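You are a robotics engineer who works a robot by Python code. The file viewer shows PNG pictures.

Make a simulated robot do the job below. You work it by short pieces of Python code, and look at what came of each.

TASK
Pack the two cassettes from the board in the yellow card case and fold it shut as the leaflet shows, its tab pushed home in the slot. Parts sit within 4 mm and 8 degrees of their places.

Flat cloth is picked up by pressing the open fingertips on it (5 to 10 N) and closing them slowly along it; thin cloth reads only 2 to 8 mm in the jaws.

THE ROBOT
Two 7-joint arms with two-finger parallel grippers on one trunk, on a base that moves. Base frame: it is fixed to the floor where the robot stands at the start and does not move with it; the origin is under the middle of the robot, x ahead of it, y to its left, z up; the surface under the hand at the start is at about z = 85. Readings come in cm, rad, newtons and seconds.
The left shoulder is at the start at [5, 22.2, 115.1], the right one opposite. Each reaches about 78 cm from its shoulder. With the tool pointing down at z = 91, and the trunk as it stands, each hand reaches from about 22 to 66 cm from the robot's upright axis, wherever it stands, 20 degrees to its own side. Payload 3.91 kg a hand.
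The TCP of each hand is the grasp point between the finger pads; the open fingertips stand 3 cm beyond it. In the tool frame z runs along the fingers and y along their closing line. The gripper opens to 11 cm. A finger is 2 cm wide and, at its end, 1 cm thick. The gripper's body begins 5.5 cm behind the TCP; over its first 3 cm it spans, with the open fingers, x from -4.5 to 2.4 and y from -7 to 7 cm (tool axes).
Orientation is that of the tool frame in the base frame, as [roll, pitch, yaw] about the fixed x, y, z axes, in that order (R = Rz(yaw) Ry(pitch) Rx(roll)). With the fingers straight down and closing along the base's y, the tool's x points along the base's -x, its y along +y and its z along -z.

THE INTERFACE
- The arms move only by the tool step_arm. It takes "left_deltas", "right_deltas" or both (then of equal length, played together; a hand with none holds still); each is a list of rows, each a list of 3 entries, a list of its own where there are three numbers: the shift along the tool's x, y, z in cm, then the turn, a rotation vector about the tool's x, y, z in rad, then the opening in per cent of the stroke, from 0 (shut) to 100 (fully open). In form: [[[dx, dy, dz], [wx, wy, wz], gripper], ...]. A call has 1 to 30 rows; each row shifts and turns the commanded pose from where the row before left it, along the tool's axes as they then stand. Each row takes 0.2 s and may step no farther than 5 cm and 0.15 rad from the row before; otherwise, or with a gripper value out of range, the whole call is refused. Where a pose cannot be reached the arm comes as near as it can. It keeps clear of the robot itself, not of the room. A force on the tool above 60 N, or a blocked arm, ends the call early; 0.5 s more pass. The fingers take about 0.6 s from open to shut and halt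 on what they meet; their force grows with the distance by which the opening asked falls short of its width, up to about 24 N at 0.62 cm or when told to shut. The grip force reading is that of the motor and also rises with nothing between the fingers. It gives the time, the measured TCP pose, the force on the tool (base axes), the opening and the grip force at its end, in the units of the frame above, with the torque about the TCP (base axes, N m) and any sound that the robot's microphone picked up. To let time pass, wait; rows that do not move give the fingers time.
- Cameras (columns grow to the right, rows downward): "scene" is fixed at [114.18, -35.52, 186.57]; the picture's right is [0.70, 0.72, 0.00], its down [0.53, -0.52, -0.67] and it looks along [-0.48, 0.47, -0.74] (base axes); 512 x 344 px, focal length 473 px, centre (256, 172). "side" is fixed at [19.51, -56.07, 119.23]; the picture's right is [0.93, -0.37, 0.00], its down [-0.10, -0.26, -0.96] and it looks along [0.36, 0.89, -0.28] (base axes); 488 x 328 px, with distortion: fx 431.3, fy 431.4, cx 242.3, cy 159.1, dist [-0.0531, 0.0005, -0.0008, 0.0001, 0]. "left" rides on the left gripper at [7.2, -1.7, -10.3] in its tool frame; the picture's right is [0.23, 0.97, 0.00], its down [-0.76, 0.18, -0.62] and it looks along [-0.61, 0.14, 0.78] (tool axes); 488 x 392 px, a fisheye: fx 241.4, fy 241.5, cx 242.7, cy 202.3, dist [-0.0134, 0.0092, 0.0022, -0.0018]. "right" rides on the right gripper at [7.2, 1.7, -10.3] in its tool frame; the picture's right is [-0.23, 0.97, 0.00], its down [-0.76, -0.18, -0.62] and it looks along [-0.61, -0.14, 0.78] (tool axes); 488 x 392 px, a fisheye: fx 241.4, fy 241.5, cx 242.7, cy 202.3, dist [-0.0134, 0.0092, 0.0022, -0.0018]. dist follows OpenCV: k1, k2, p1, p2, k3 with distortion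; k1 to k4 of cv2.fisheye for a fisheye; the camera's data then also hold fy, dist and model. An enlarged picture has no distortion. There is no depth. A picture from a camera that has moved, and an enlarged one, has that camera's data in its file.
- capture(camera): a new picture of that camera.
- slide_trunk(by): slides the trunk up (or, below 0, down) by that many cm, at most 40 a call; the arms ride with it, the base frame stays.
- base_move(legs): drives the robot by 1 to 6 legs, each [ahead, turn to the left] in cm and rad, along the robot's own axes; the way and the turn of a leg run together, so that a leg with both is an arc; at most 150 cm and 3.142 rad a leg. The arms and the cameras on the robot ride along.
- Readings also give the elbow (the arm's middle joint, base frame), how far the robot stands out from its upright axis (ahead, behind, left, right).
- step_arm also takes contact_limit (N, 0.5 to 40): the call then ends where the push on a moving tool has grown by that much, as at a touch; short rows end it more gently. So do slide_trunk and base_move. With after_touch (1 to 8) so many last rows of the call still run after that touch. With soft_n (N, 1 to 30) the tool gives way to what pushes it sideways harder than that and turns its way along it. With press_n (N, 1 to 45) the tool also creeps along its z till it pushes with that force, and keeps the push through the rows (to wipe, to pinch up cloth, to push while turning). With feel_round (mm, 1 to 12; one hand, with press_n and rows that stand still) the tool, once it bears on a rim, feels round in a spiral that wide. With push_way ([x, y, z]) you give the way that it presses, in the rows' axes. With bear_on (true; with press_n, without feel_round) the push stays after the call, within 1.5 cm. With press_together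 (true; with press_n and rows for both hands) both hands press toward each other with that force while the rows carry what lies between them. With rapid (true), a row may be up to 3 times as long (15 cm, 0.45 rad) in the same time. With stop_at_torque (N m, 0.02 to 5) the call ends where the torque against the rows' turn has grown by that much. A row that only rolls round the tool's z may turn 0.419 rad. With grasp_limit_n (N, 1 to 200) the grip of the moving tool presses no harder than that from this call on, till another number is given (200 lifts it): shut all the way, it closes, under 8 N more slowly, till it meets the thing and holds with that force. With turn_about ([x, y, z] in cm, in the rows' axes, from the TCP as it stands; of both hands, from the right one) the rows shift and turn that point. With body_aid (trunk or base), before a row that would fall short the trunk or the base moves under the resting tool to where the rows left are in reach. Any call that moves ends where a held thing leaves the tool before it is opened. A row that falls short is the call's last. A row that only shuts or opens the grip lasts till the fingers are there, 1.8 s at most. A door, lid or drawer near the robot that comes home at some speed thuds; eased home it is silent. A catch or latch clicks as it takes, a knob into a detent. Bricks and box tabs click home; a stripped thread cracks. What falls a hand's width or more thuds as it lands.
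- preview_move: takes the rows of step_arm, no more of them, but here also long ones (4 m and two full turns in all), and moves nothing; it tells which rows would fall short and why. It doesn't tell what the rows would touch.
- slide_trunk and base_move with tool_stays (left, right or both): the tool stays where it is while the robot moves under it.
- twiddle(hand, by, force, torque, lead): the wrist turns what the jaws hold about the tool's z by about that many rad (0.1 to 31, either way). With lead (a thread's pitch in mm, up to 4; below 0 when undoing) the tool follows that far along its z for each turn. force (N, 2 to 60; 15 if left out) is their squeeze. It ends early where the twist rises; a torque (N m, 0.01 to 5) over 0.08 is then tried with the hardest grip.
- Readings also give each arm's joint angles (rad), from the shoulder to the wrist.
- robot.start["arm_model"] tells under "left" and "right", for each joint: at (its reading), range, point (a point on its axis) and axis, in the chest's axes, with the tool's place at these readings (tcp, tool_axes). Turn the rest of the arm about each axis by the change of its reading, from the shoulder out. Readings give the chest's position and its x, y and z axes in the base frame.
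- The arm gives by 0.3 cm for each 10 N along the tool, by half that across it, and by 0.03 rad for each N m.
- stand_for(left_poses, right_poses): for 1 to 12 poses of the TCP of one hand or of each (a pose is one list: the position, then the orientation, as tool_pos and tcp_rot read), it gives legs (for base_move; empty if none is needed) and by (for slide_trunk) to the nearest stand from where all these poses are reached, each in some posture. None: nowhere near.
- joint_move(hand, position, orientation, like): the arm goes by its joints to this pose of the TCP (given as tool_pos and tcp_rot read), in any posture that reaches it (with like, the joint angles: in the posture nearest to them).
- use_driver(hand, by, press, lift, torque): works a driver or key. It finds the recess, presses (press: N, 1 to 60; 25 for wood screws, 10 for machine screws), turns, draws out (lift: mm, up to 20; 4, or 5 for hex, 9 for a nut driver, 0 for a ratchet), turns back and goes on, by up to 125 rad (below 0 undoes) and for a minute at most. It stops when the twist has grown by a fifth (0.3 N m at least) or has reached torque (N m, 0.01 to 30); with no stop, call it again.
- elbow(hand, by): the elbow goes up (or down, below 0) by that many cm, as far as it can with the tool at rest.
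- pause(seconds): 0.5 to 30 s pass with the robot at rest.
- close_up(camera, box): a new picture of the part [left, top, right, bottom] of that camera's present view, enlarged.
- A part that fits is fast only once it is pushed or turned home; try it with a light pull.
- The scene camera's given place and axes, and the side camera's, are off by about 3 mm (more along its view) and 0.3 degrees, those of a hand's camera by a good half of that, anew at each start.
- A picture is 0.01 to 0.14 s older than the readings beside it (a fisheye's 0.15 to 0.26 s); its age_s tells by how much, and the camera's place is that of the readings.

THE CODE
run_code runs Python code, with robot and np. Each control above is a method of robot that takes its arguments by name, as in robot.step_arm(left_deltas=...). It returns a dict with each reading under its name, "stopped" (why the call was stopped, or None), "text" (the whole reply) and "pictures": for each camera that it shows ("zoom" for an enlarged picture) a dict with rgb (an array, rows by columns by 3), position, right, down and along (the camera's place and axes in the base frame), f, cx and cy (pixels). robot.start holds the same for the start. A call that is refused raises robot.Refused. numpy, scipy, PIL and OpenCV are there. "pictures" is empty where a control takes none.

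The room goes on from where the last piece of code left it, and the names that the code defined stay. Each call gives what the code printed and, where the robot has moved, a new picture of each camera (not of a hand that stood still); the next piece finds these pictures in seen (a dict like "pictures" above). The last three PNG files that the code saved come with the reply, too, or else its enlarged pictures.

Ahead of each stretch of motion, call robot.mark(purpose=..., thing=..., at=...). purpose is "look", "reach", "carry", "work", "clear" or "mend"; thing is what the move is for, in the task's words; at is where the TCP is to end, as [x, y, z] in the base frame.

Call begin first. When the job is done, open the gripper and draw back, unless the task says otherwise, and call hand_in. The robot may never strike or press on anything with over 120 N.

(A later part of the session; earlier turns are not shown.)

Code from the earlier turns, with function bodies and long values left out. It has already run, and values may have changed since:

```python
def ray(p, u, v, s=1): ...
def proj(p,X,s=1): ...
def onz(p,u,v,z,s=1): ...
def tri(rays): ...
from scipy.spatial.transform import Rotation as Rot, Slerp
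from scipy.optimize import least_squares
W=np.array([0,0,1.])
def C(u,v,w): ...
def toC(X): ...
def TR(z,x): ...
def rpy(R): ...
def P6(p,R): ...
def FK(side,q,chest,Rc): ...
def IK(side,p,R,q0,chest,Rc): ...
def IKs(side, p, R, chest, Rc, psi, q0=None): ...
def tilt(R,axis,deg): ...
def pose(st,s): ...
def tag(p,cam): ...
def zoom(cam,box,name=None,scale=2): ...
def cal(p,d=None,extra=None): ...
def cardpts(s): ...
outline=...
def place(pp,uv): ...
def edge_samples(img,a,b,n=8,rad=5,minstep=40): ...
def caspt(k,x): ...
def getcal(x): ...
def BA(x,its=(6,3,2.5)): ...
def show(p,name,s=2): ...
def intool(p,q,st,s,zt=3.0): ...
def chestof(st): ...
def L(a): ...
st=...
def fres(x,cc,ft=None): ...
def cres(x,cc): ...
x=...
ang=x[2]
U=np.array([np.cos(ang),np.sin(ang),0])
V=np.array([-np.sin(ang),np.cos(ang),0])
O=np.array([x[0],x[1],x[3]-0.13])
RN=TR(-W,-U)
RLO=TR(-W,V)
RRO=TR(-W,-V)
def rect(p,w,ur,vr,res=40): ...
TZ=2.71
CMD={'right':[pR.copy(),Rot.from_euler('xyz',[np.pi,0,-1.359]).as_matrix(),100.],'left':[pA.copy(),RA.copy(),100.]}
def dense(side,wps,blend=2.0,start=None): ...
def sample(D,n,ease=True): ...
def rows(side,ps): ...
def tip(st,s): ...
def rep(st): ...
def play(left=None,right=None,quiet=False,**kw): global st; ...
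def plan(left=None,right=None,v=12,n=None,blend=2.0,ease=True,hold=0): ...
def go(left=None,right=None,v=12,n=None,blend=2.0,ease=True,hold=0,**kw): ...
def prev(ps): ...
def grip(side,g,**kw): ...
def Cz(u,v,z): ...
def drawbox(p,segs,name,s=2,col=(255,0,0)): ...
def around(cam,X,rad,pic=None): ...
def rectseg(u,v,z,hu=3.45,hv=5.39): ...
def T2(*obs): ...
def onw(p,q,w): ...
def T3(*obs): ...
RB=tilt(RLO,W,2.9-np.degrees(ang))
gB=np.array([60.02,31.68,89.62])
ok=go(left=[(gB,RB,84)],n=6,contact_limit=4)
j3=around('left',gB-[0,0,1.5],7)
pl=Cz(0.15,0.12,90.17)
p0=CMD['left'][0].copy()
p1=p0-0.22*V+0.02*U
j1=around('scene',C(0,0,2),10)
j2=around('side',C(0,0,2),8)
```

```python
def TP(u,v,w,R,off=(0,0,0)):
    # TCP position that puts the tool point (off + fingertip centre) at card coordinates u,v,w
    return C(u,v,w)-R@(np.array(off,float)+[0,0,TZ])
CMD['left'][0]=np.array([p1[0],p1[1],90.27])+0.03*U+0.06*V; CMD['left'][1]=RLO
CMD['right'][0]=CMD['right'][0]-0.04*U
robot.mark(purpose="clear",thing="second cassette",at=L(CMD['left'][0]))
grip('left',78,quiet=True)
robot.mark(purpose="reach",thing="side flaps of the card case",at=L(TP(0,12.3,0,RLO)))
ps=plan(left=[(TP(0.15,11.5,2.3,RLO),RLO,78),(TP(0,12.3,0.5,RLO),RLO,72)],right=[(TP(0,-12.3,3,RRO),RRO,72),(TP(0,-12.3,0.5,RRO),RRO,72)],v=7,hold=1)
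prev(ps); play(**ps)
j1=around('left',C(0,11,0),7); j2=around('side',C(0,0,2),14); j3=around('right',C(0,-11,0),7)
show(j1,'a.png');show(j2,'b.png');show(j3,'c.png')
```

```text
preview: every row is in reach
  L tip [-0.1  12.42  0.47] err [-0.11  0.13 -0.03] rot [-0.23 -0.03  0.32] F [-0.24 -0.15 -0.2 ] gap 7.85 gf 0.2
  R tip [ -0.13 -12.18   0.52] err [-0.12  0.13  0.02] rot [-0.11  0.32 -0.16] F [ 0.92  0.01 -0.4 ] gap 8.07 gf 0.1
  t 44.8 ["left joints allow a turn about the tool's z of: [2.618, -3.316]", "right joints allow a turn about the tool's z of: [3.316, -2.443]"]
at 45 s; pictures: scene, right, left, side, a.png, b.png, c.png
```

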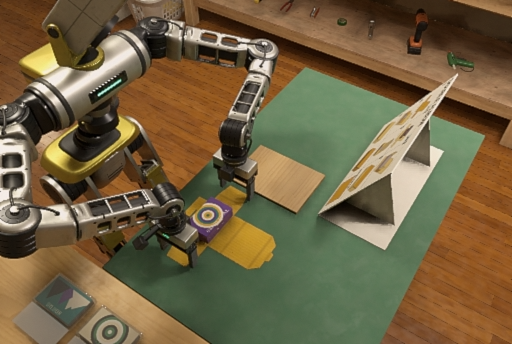

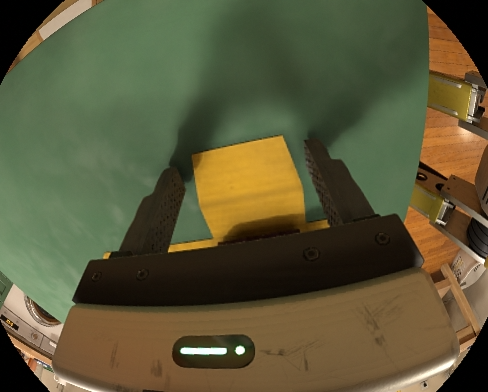

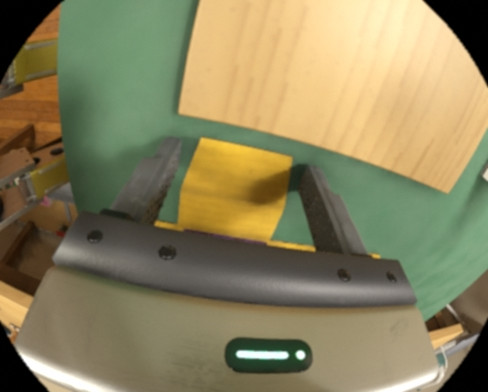

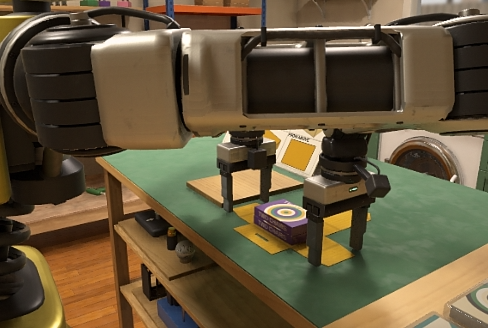

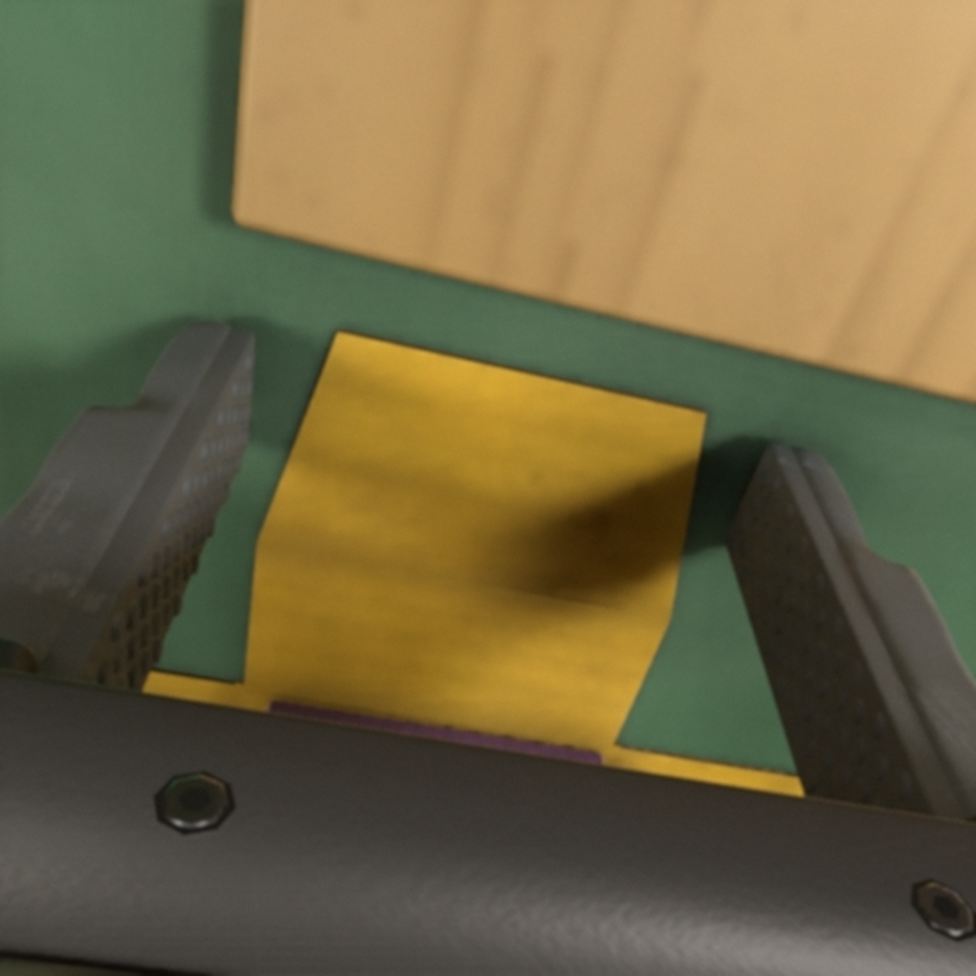

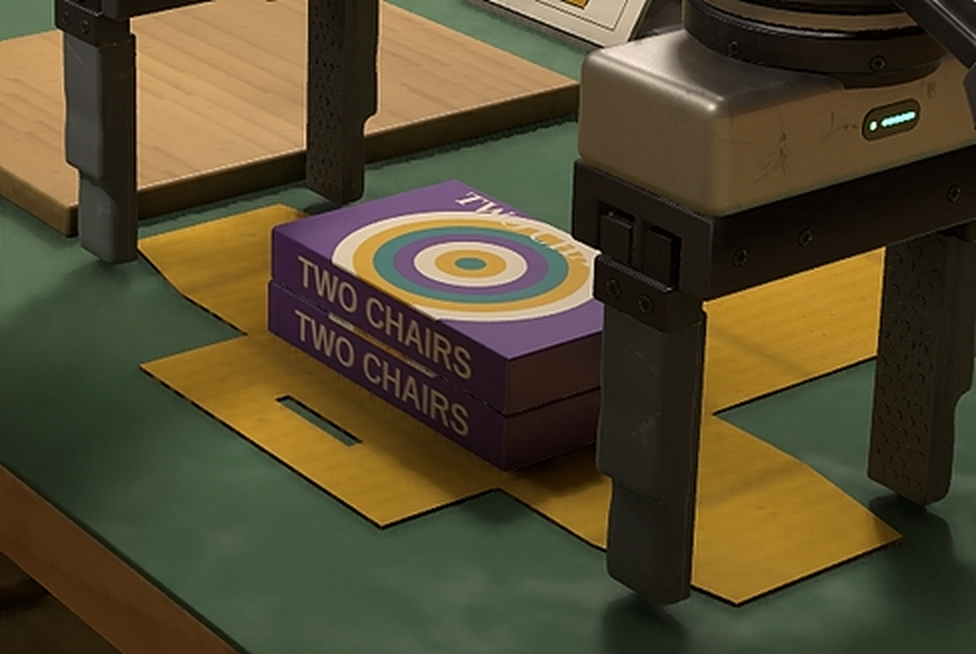

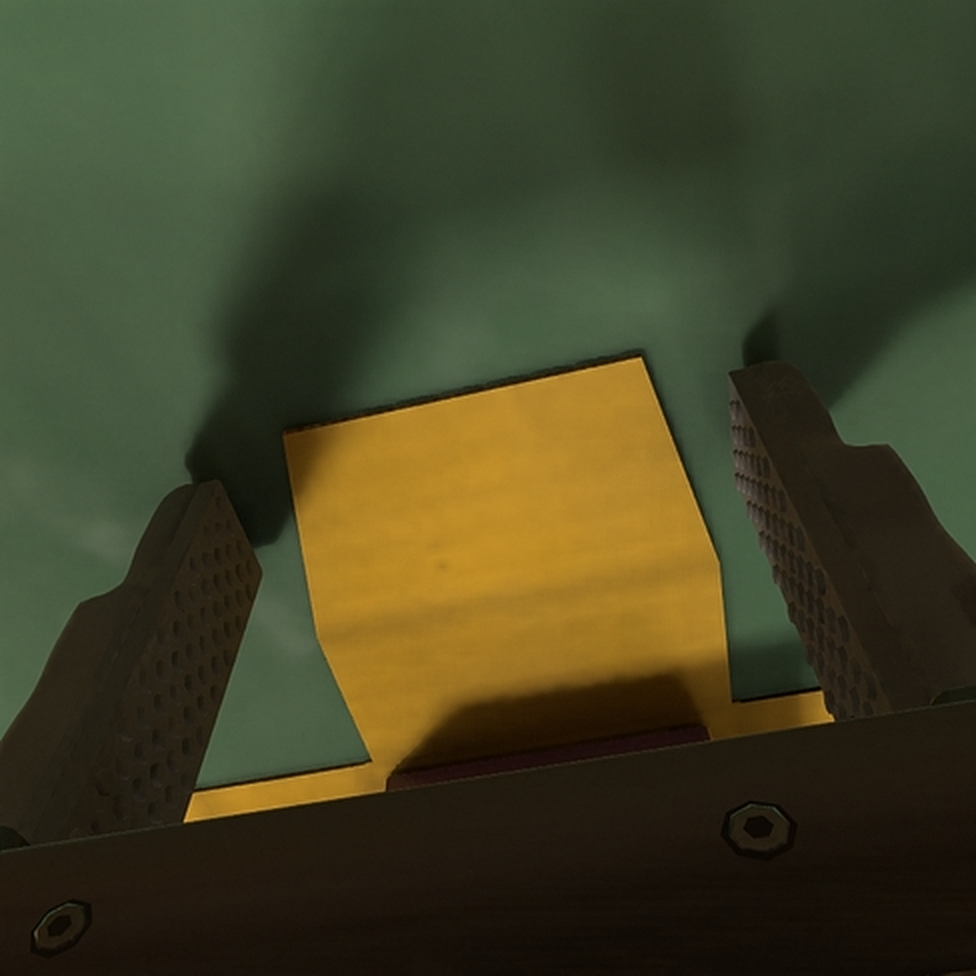

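```python
def rep(st):
    M=np.stack([U,V,W])
    for s in('left','right'):
        P,R=pose(st,s); mf=st.get(s+'_mean force')
        print(f"  {s[0].upper()} tip",tip(st,s),'err',toC(P)-toC(CMD[s][0]),'rot',np.degrees(M@Rot.from_matrix(R@CMD[s][1].T).as_rotvec()),'F' if mf is None else 'meanF',M@np.array(st[s+'_force'] if mf is None else mf),'M',M@np.array(st[s+'_moment']),'gap',st[s+'_finger_gap'],'gf',st[s+'_finger_force'])
    known=('time','left_','right_','trunk','robot x','stands','chest','stops so','left joints allow','right joints allow')
    print('  t',st['time'],[l for l in st['text'].split('\n') if not l.startswith(known)])
RR1=tilt(RRO,V,-0.25)
go(left=[(TP(0,12.25,-0.05,RLO),RLO,68)],right=[(TP(0.05,-12.35,-0.05,RR1),RR1,67)],n=4,hold=3)
```

```text
L tip [-0.13 12.3   0.03] err [-0.14  0.05  0.08] rot [-0.17 -0.21 -0.14] meanF [-0.16 -0.33 -0.34] M [0.02 0.01 0.  ] gap 7.57 gf 0.1
  R tip [ -0.05 -12.27   0.  ] err [-0.09  0.07  0.05] rot [ 0.23  0.28 -0.1 ] meanF [-0.29  1.04  1.53] M [ 0.01  0.05 -0.07] gap 7.32 gf 0.1
  t 46.3 []
at 46 s; pictures: scene, right, left, side
```

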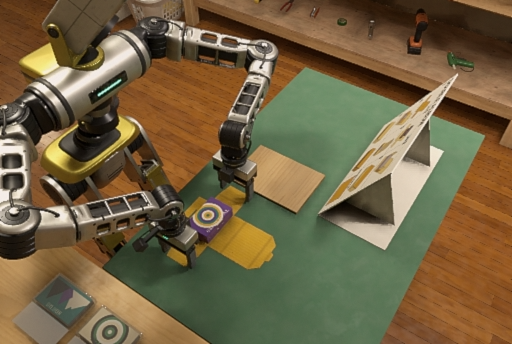

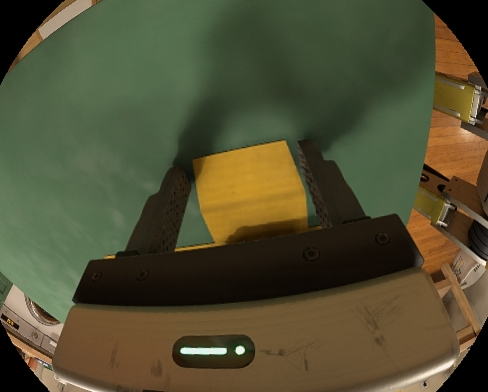

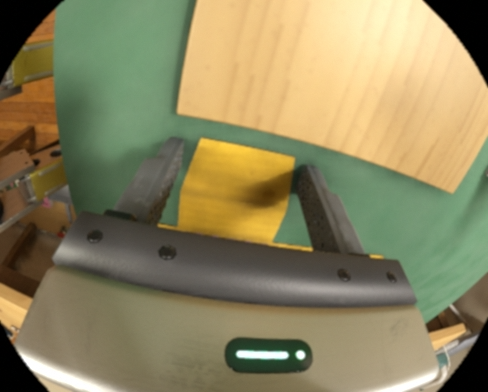

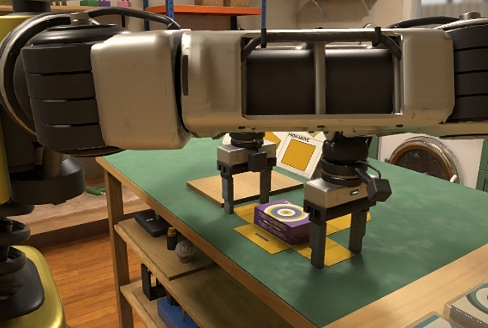

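```python
RR1=tilt(RRO,V,-0.1); RL1=tilt(RLO,V,0.15)
go(left=[(TP(0.03,12.25,-0.17,RL1),RL1,68)],right=[(TP(0.05,-12.35,-0.09,RR1),RR1,67)],n=1,hold=3)
if st['left_mean force'][2]>0.8 and st['right_mean force'][2]>0.8:
    play(left=[[CMD['left'][0],RL1,0]],right=[[CMD['right'][0],RR1,0]],grasp_limit_n=4)
j1=around('left',C(0,11,0),6); j2=around('side',C(0,-11,1),7); j3=around('right',C(0,-11,0),6)
show(j1,'a.png');show(j2,'b.png');show(j3,'c.png')
```

```text
L tip [-0.23 12.32  0.  ] err [-0.27  0.07  0.17] rot [-0.12 -0.24 -0.25] meanF [-0.79  1.84  2.82] M [ 0.08  0.07 -0.06] gap 7.58 gf 0.7
  R tip [ -0.02 -12.27   0.  ] err [-0.06  0.07  0.09] rot [ 0.11  0.13 -0.1 ] meanF [-0.62 -0.23  2.76] M [-0.05  0.12 -0.01] gap 7.32 gf 0.6
  t 47.2 []
  L tip [-0.22 12.34  0.  ] err [-0.25  0.09  0.17] rot [-0.06 -0.18  0.15] meanF [-0.4   0.5   2.57] M [ 0.   -0.03 -0.03] gap 6.81 gf 5.7
  R tip [ -0.04 -12.31   0.  ] err [-0.08  0.04  0.09] rot [ 0.    0.13 -0.11] meanF [-0.02 -0.47  2.48] M [ 0.02  0.03 -0.02] gap 6.62 gf 3.6
  t 48.2 []
at 48 s; pictures: scene, right, left, side, a.png, b.png, c.png
```

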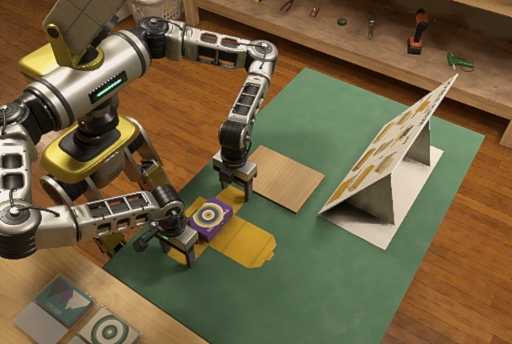

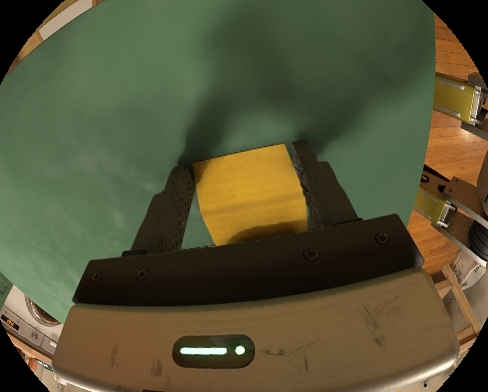

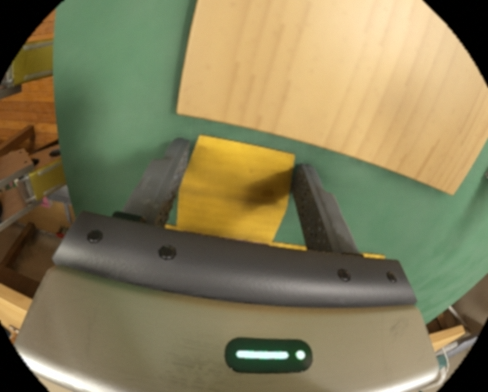

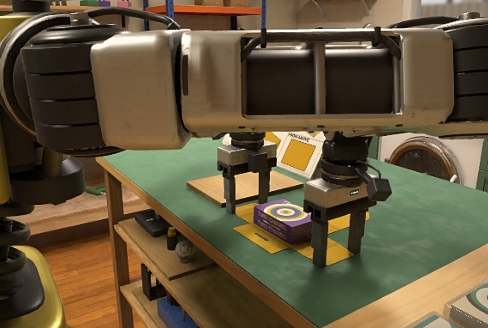

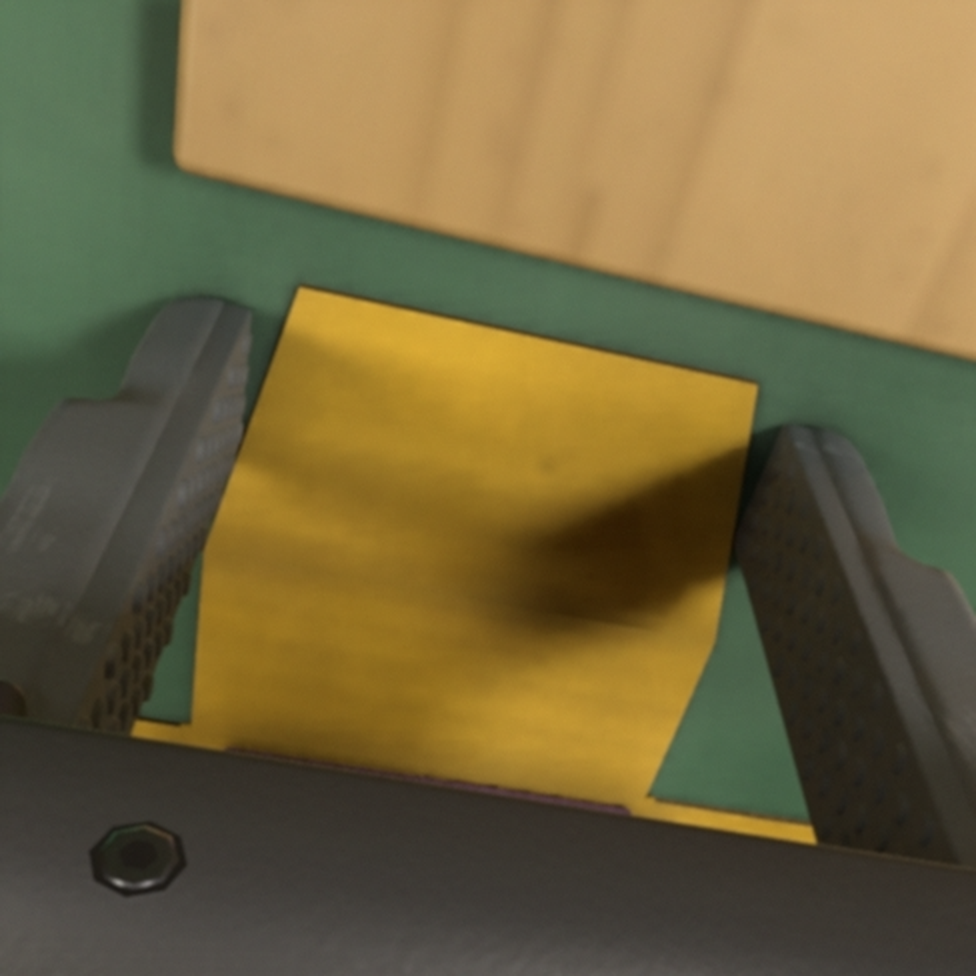

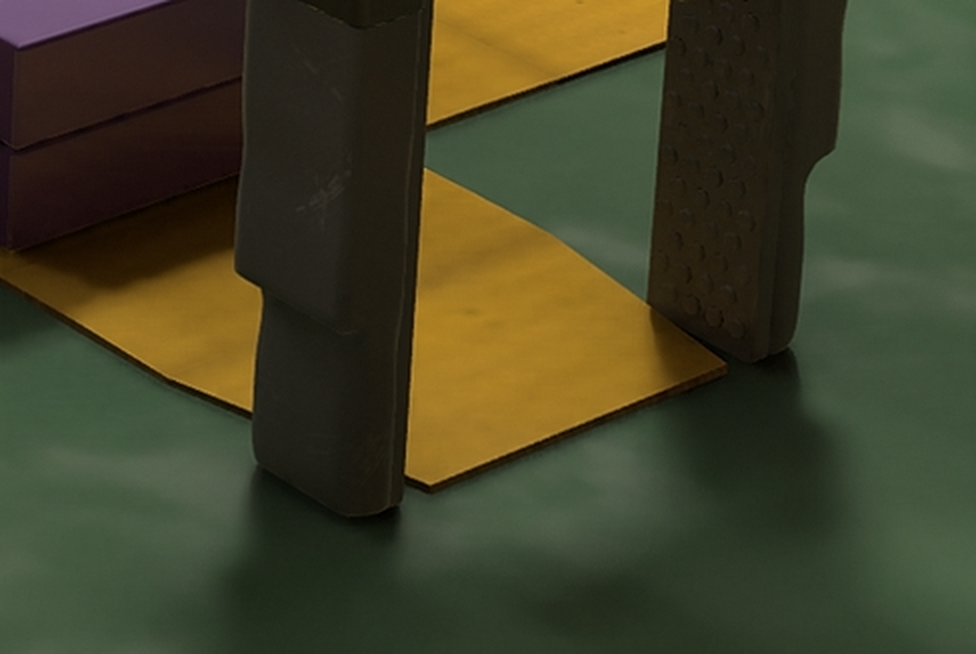

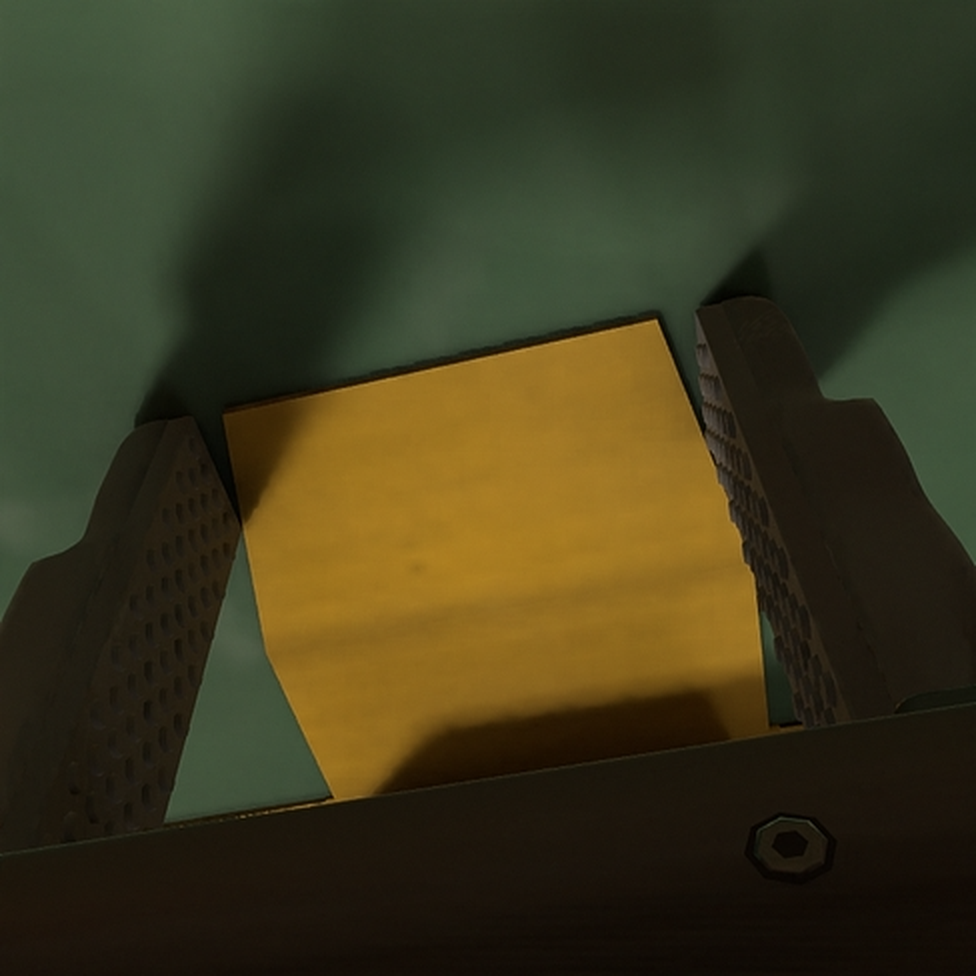

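```python
def arcpose(sg,th,r,R,u=0.03,v0=12.3,g=0):
    t=np.radians(th); return [TP(u,sg*(v0-r*(1-np.cos(t))),r*np.sin(t),R),R,g]
robot.mark(purpose="work",thing="side walls of the card case",at=L(arcpose(1,88,5.6,RLO)[0]))
ths=[2,5,9,13,17,20,22,22,22]
play(left=[arcpose(1,t,5.6,RL1,0.03,12.25) for t in ths],right=[arcpose(-1,t,5.8,RR1,0.05,12.35) for t in ths])
j1=around('scene',C(0,0,2),16); j2=around('side',C(0,0,2),13); j3=around('right',C(0,-10,2),6)
show(j1,'a.png');show(j2,'b.png');show(j3,'c.png')
```

```text
L tip [ 0.07 11.81  1.8 ] err [ 0.03 -0.03 -0.3 ] rot [-0.06 -0.18  0.15] F [-1.05  0.33 -0.2 ] M [ 0.01  0.01 -0.04] gap 6.0 gf 0.0
  R tip [  0.08 -12.09   1.75] err [ 0.04 -0.17 -0.42] rot [ 0.    0.13 -0.11] F [-0.33  0.38 -0.1 ] M [ 0.    0.   -0.03] gap 5.86 gf 0.0
  t 49.6 ['stopped in row 6 (right hand): the held thing left the tool; the commanded pose is now the measured one']
at 50 s; pictures: scene, right, left, side, a.png, b.png, c.png
```

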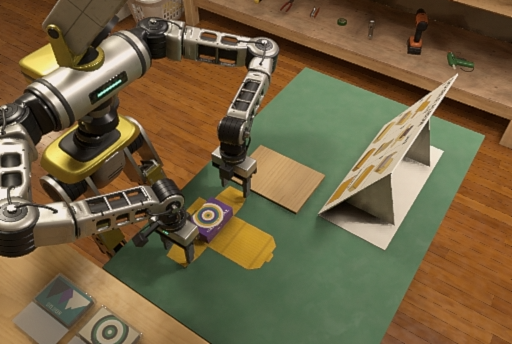

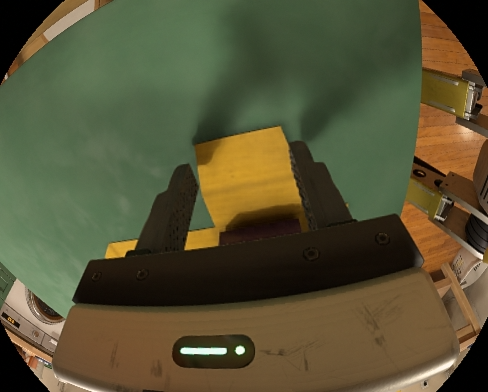

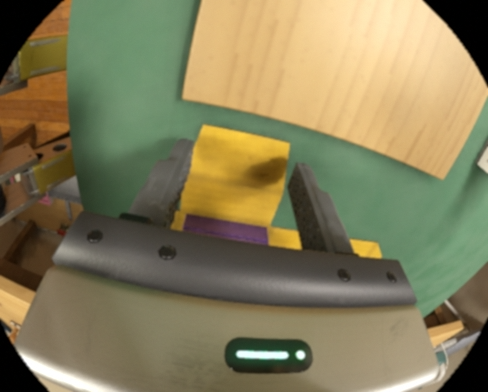

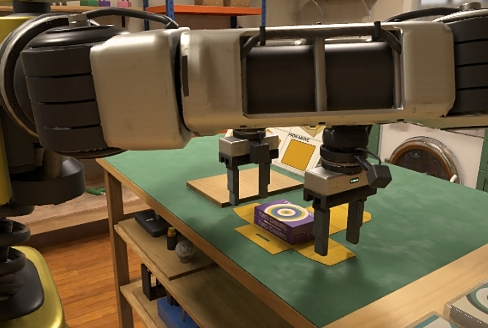

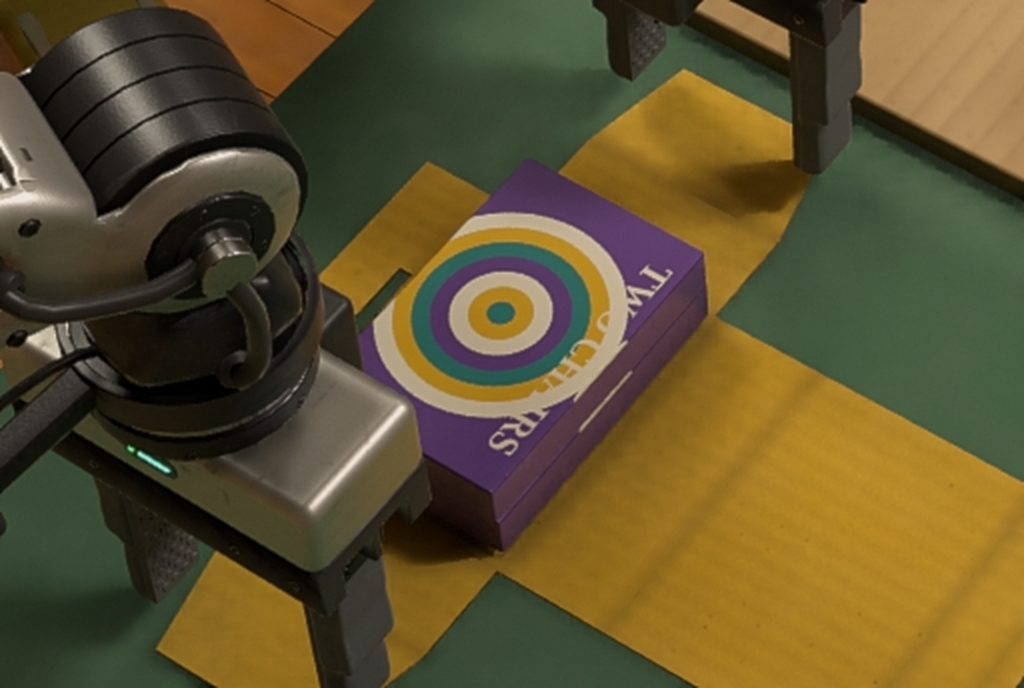

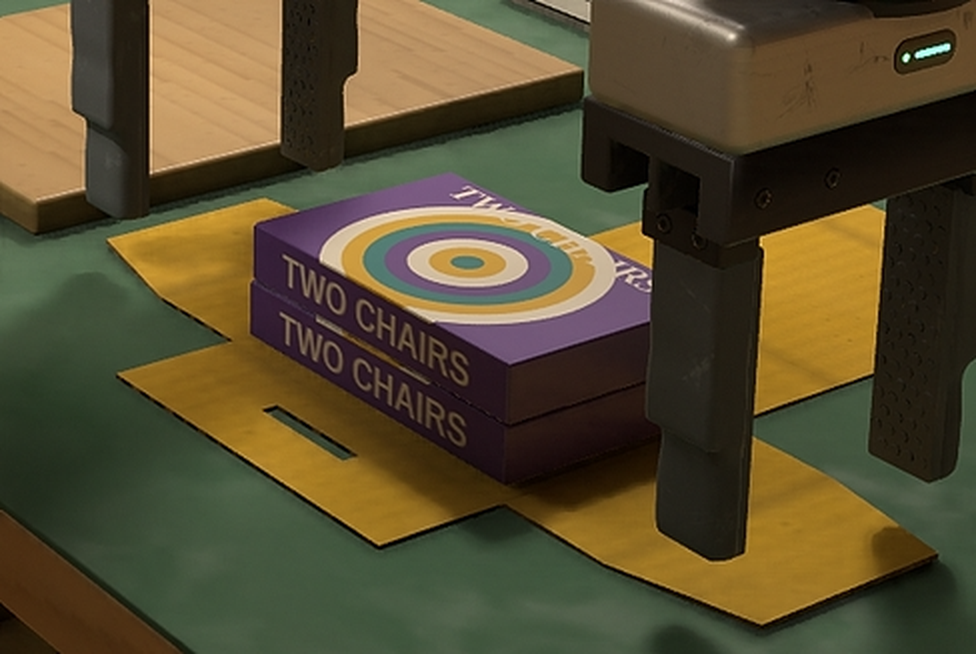

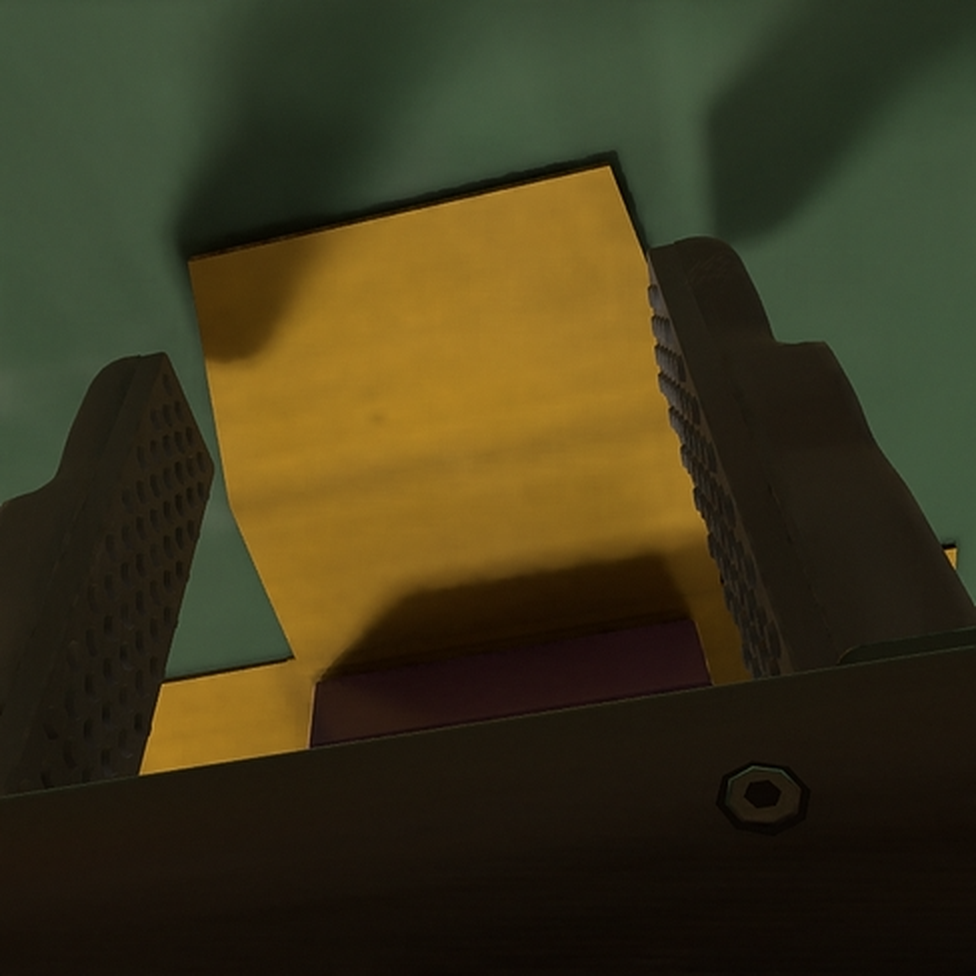

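```python
def fitcard(views,edges,pp0=None,rad=(8,3),verbose=True):
    P=cardpts(x[4:20]); pp=np.array([O[0],O[1],np.arctan2(U[1],U[0])]) if pp0 is None else np.array(pp0)
    for r_ in rad:
        obs=[]
        for z in views:
            zc=cal(z); img=z['rgb'][...,0].astype(float)
            for a,b in edges:
                ab=proj(zc,[place([*pp,x[3]],P[a]),place([*pp,x[3]],P[b])])
                s=edge_samples(img,ab[0],ab[1],n=8,rad=r_,minstep=25)
                if s: obs.append((zc,a,b,np.array(s)))
        def f(pp):
            r=[]
            for zc,a,b,s in obs:
                A,B=proj(zc,[place([*pp,x[3]],P[a]),place([*pp,x[3]],P[b])]); d=(B-A)/np.linalg.norm(B-A)
                r.append((s-A)@np.array([-d[1],d[0]]))
            return np.concatenate(r)
        s=least_squares(f,pp,loss='cauchy',f_scale=0.7); pp=s.x
    if verbose: print('card shift',toC([*pp[:2],O[2]])[:2],'turn',np.degrees(pp[2]-np.arctan2(U[1],U[0])),'med res',np.median(np.abs(s.fun)),len(s.fun))
    return pp
def setframe(pp):
    global O,U,V,RN,RLO,RRO,ang
    ang=pp[2]; U=np.array([np.cos(ang),np.sin(ang),0]); V=np.array([-np.sin(ang),np.cos(ang),0]); O=np.array([pp[0],pp[1],O[2]])
    RN=TR(-W,-U); RLO=TR(-W,V); RRO=TR(-W,-V)
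O0=O.copy(); ang0=ang
e_front=[('frontL','baseFL'),('baseFR','frontR'),('frontR','frontL')]
e_back=[('baseBL','lidL'),('lidL','lipL'),('lipL','tabrL'),('tabL','tabR'),('tabrR','lipR'),('lipR','lidR'),('lidR','baseBR')]
k1=around('scene',C(6,0,0),20); k2=around('side',C(4,0,0),16)
pp=fitcard([k1,k2,j1,j2],e_front+e_back); setframe(pp)
print('RflapF',T2((j1,(157,650)),(j2,(763,623)),(j3,(610,166))),T2((j1,(157,650)),(j2,(763,623))),'RflapB',T2((j2,(938,554)),(j3,(189,262))),'LflapF',T2((j1,(684,69)),(j2,(107,238))))
k3=around('side',C(0,-12,0),5); k4=around('side',C(-2,12,0),6)
P=cardpts(x[4:20]); cardseg=[[C(*P[k],0.13) for k in outline+outline[:1]]]
drawbox(k3,cardseg,'a.png'); drawbox(k4,cardseg,'b.png')
```

```text
card shift [ 0.09 -0.13] turn 0.3011003858323414 med res 0.14261162340770436 183
RflapF (array([ -2.83, -13.52,   0.23]), array([0.02, 0.01, 0.02])) (array([ -2.85, -13.53,   0.23]), array([0.01, 0.01])) RflapB (array([  3.05, -13.44,   0.1 ]), array([0.01, 0.01])) LflapF (array([-2.88, 13.51,  0.23]), array([0.01, 0.01]))
at 52 s; pictures: a.png, b.png
```

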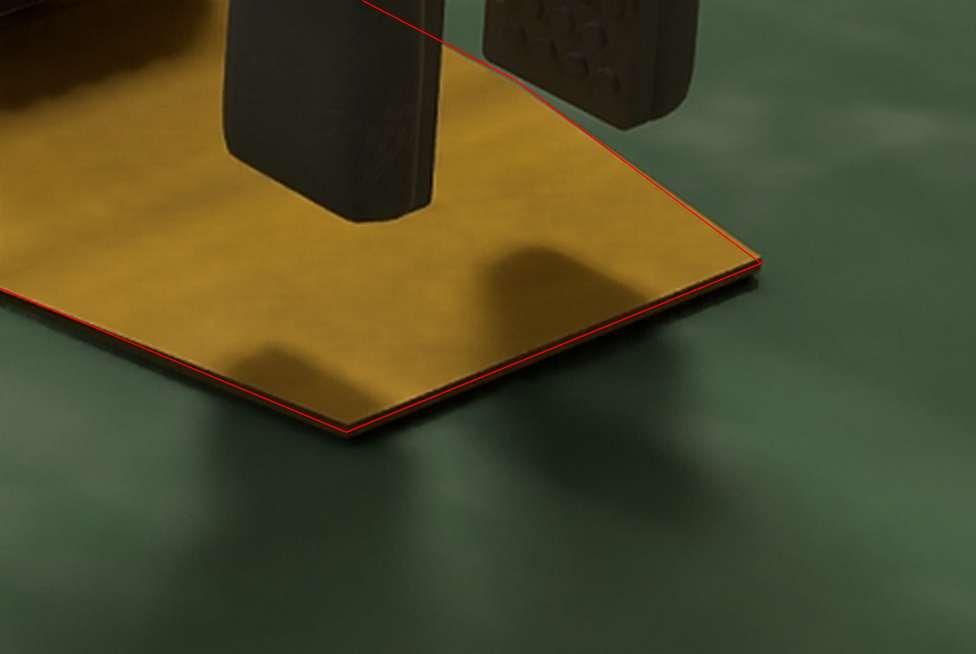

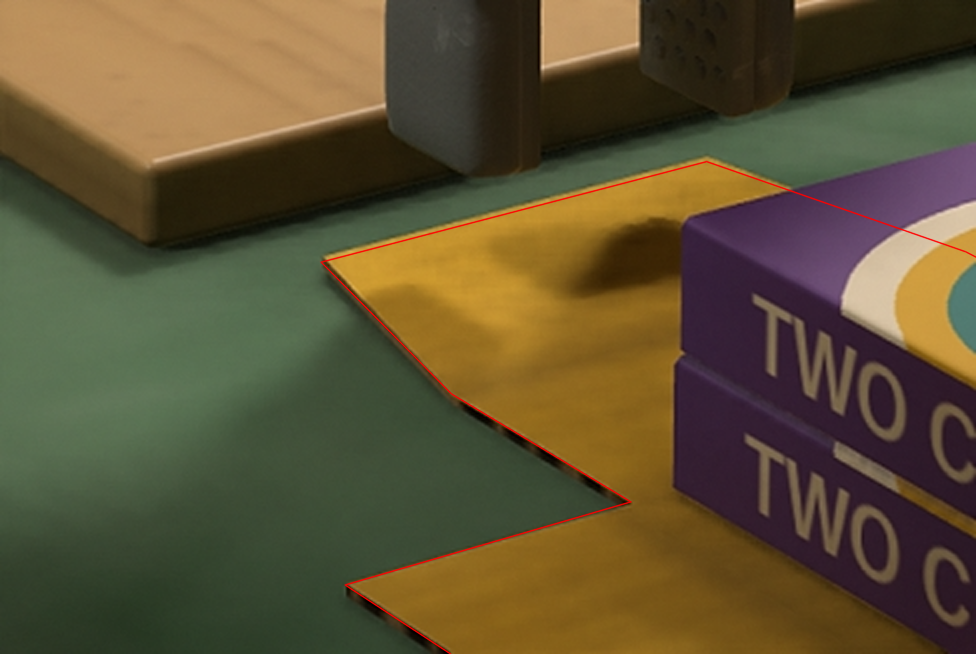

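```python
CMD['left'][2]=55; CMD['right'][2]=54
RH=tilt(RLO,U,-35)
robot.mark(purpose="mend",thing="right side wall of the card case",at=L(TP(0,-8.4,0,RRO)))
ps=plan(left=[(TP(0.2,10.5,5.5,RH,(1,0,0)),tilt(RLO,U,-20),40),(TP(0.2,1.5,5.0,RH,(1,0,0)),RH,28),(TP(0.2,1.5,3.6,RH,(1,0,0)),RH,28)],
        right=[(TP(0.05,-8.4,1.6,RRO),RRO,78),(TP(0.05,-8.4,0.4,RRO),RRO,77)],v=8,hold=1,blend={'left':2,'right':1})
prev(ps); play(**ps,grasp_limit_n=7)
j1=around('scene',C(0,0,6),20); j2=around('side',C(0,0,5),15); j3=around('right',C(0,-8,0),6)
show(j1,'a.png');show(j2,'b.png');show(j3,'c.png')
```

```text
preview: every row is in reach
  L tip [0.12 0.76 4.27] err [-0.08  0.08  0.1 ] rot [ 0.05 -0.12 -0.18] F [1.01 0.39 0.4 ] M [ 0.01 -0.01 -0.03] gap 3.2 gf 0.0
  R tip [ 0.15 -8.48  0.56] err [ 0.1  -0.07  0.16] rot [-0.11  0.03  0.11] F [0.09 0.39 0.6 ] M [-0.02  0.   -0.01] gap 8.53 gf 0.1
  t 54.5 []
at 55 s; pictures: scene, right, left, side, a.png, b.png, c.png
```

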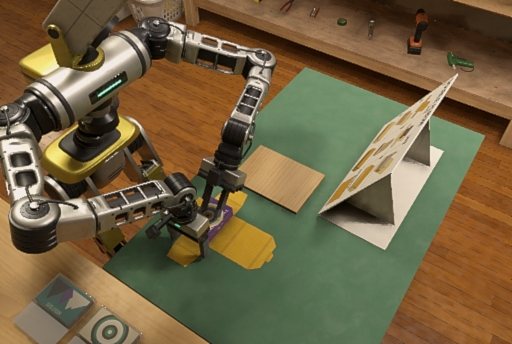

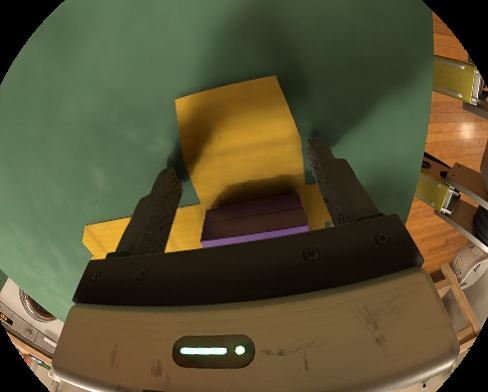

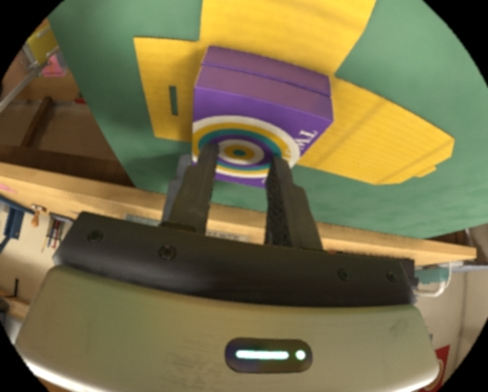

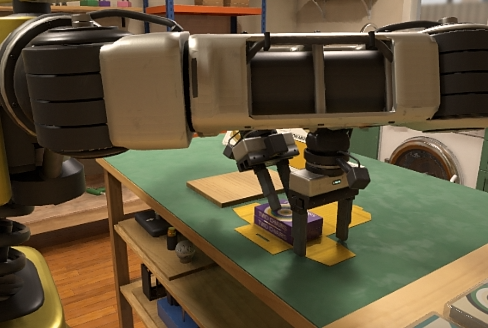

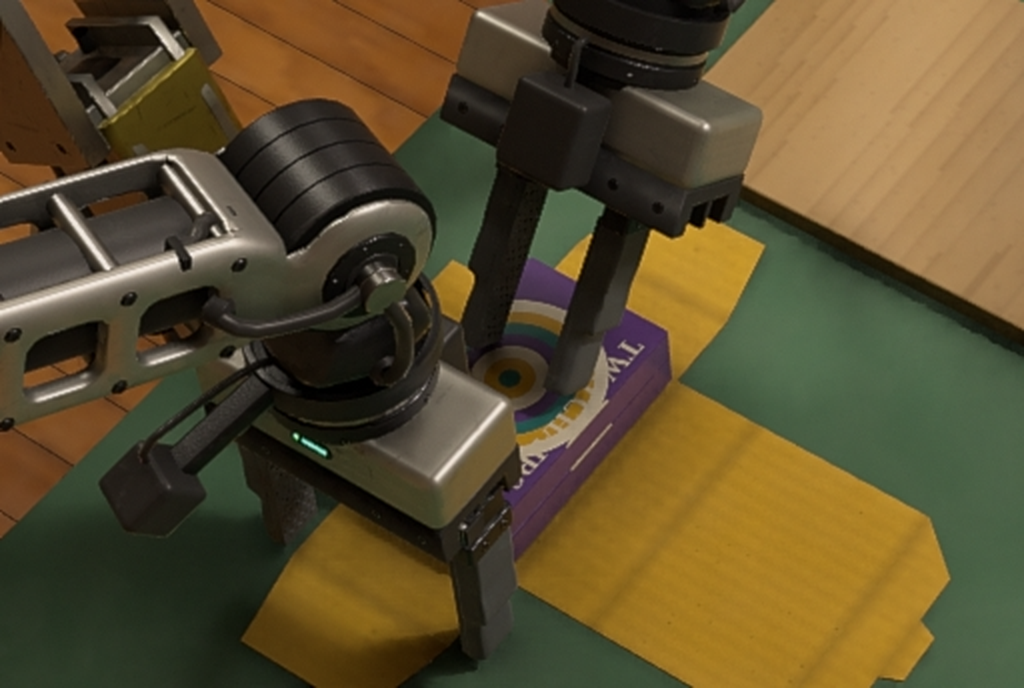

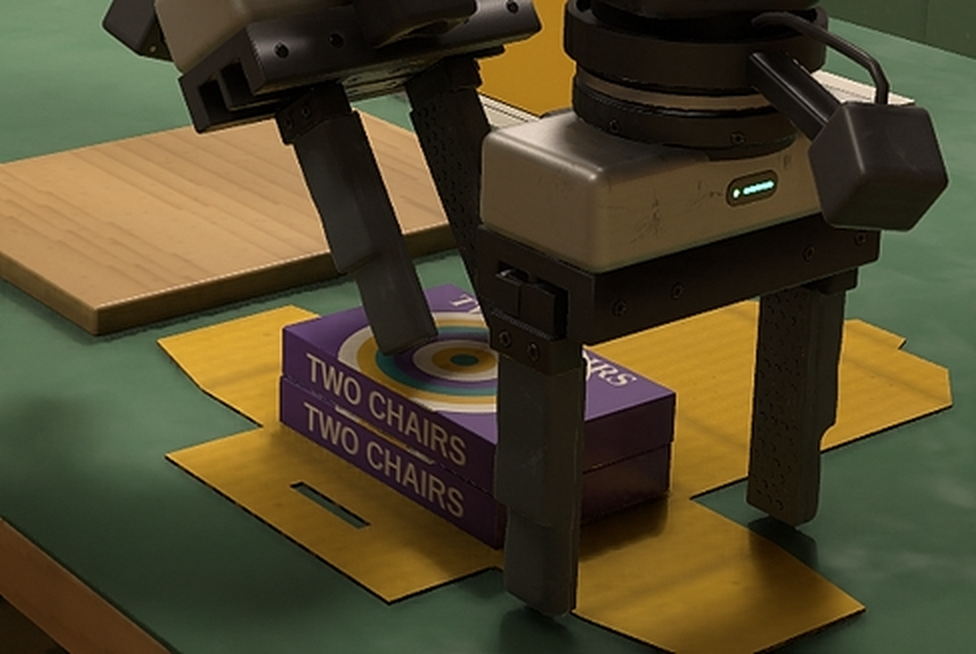

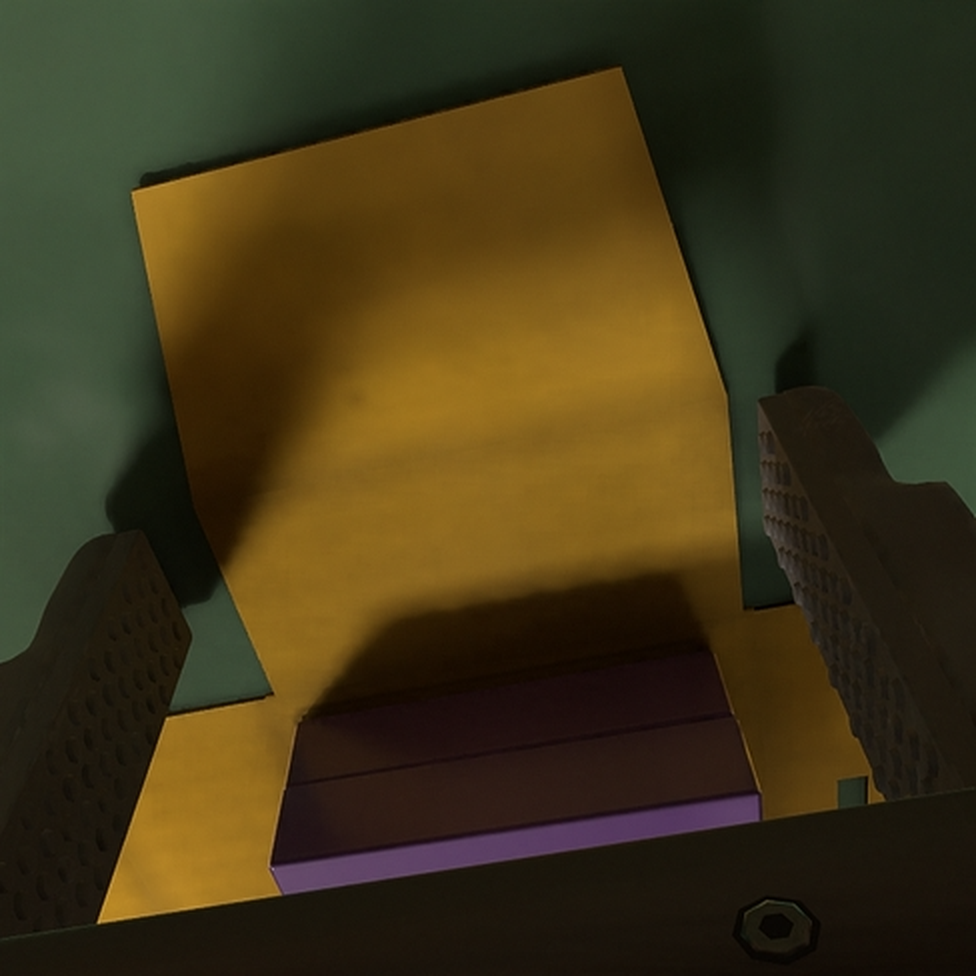

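```python
robot.mark(purpose="reach",thing="right side wall of the card case",at=L(TP(0,-8.3,0,RRO)))
go(left=[(TP(0.2,1.5,2.95,RH,(1,0,0)),RH,28)],right=[(TP(-0.03,-8.2,-0.2,RRO),RRO,74)],n=4,hold=3)
if st['right_mean force'][2]>1.5:
    grip('right',0,grasp_limit_n=7)
j2=around('side',C(0,-8,1),7); j3=around('right',C(0,-8,0),6)
show(j2,'b.png');show(j3,'c.png')
```

```text
L tip [0.1  0.77 4.02] err [-0.1   0.1   0.49] rot [-0.24 -0.21 -0.29] meanF [-0.79  1.44  9.61] M [-0.02  0.02 -0.03] gap 3.16 gf 0.0
  R tip [ 0.05 -8.23 -0.11] err [ 0.08 -0.01  0.09] rot [-0.29  0.03  0.22] meanF [ 0.12 -1.97  3.01] M [0.   0.05 0.04] gap 8.22 gf 0.1
  t 56.0 []
  L tip [0.12 0.76 4.02] err [-0.09  0.1   0.49] rot [-0.41 -0.31 -0.11] meanF [-0.13  0.83  9.22] M [-0.09 -0.    0.01] gap 3.16 gf 0.0
  R tip [-0.08 -8.1   0.  ] err [-0.05  0.11  0.2 ] rot [-0.17  0.03  0.22] meanF [-1.28 -0.8   3.35] M [ 0.02  0.07 -0.02] gap 7.61 gf 7.1
  t 57.0 []
at 57 s; pictures: scene, right, side, b.png, c.png
```

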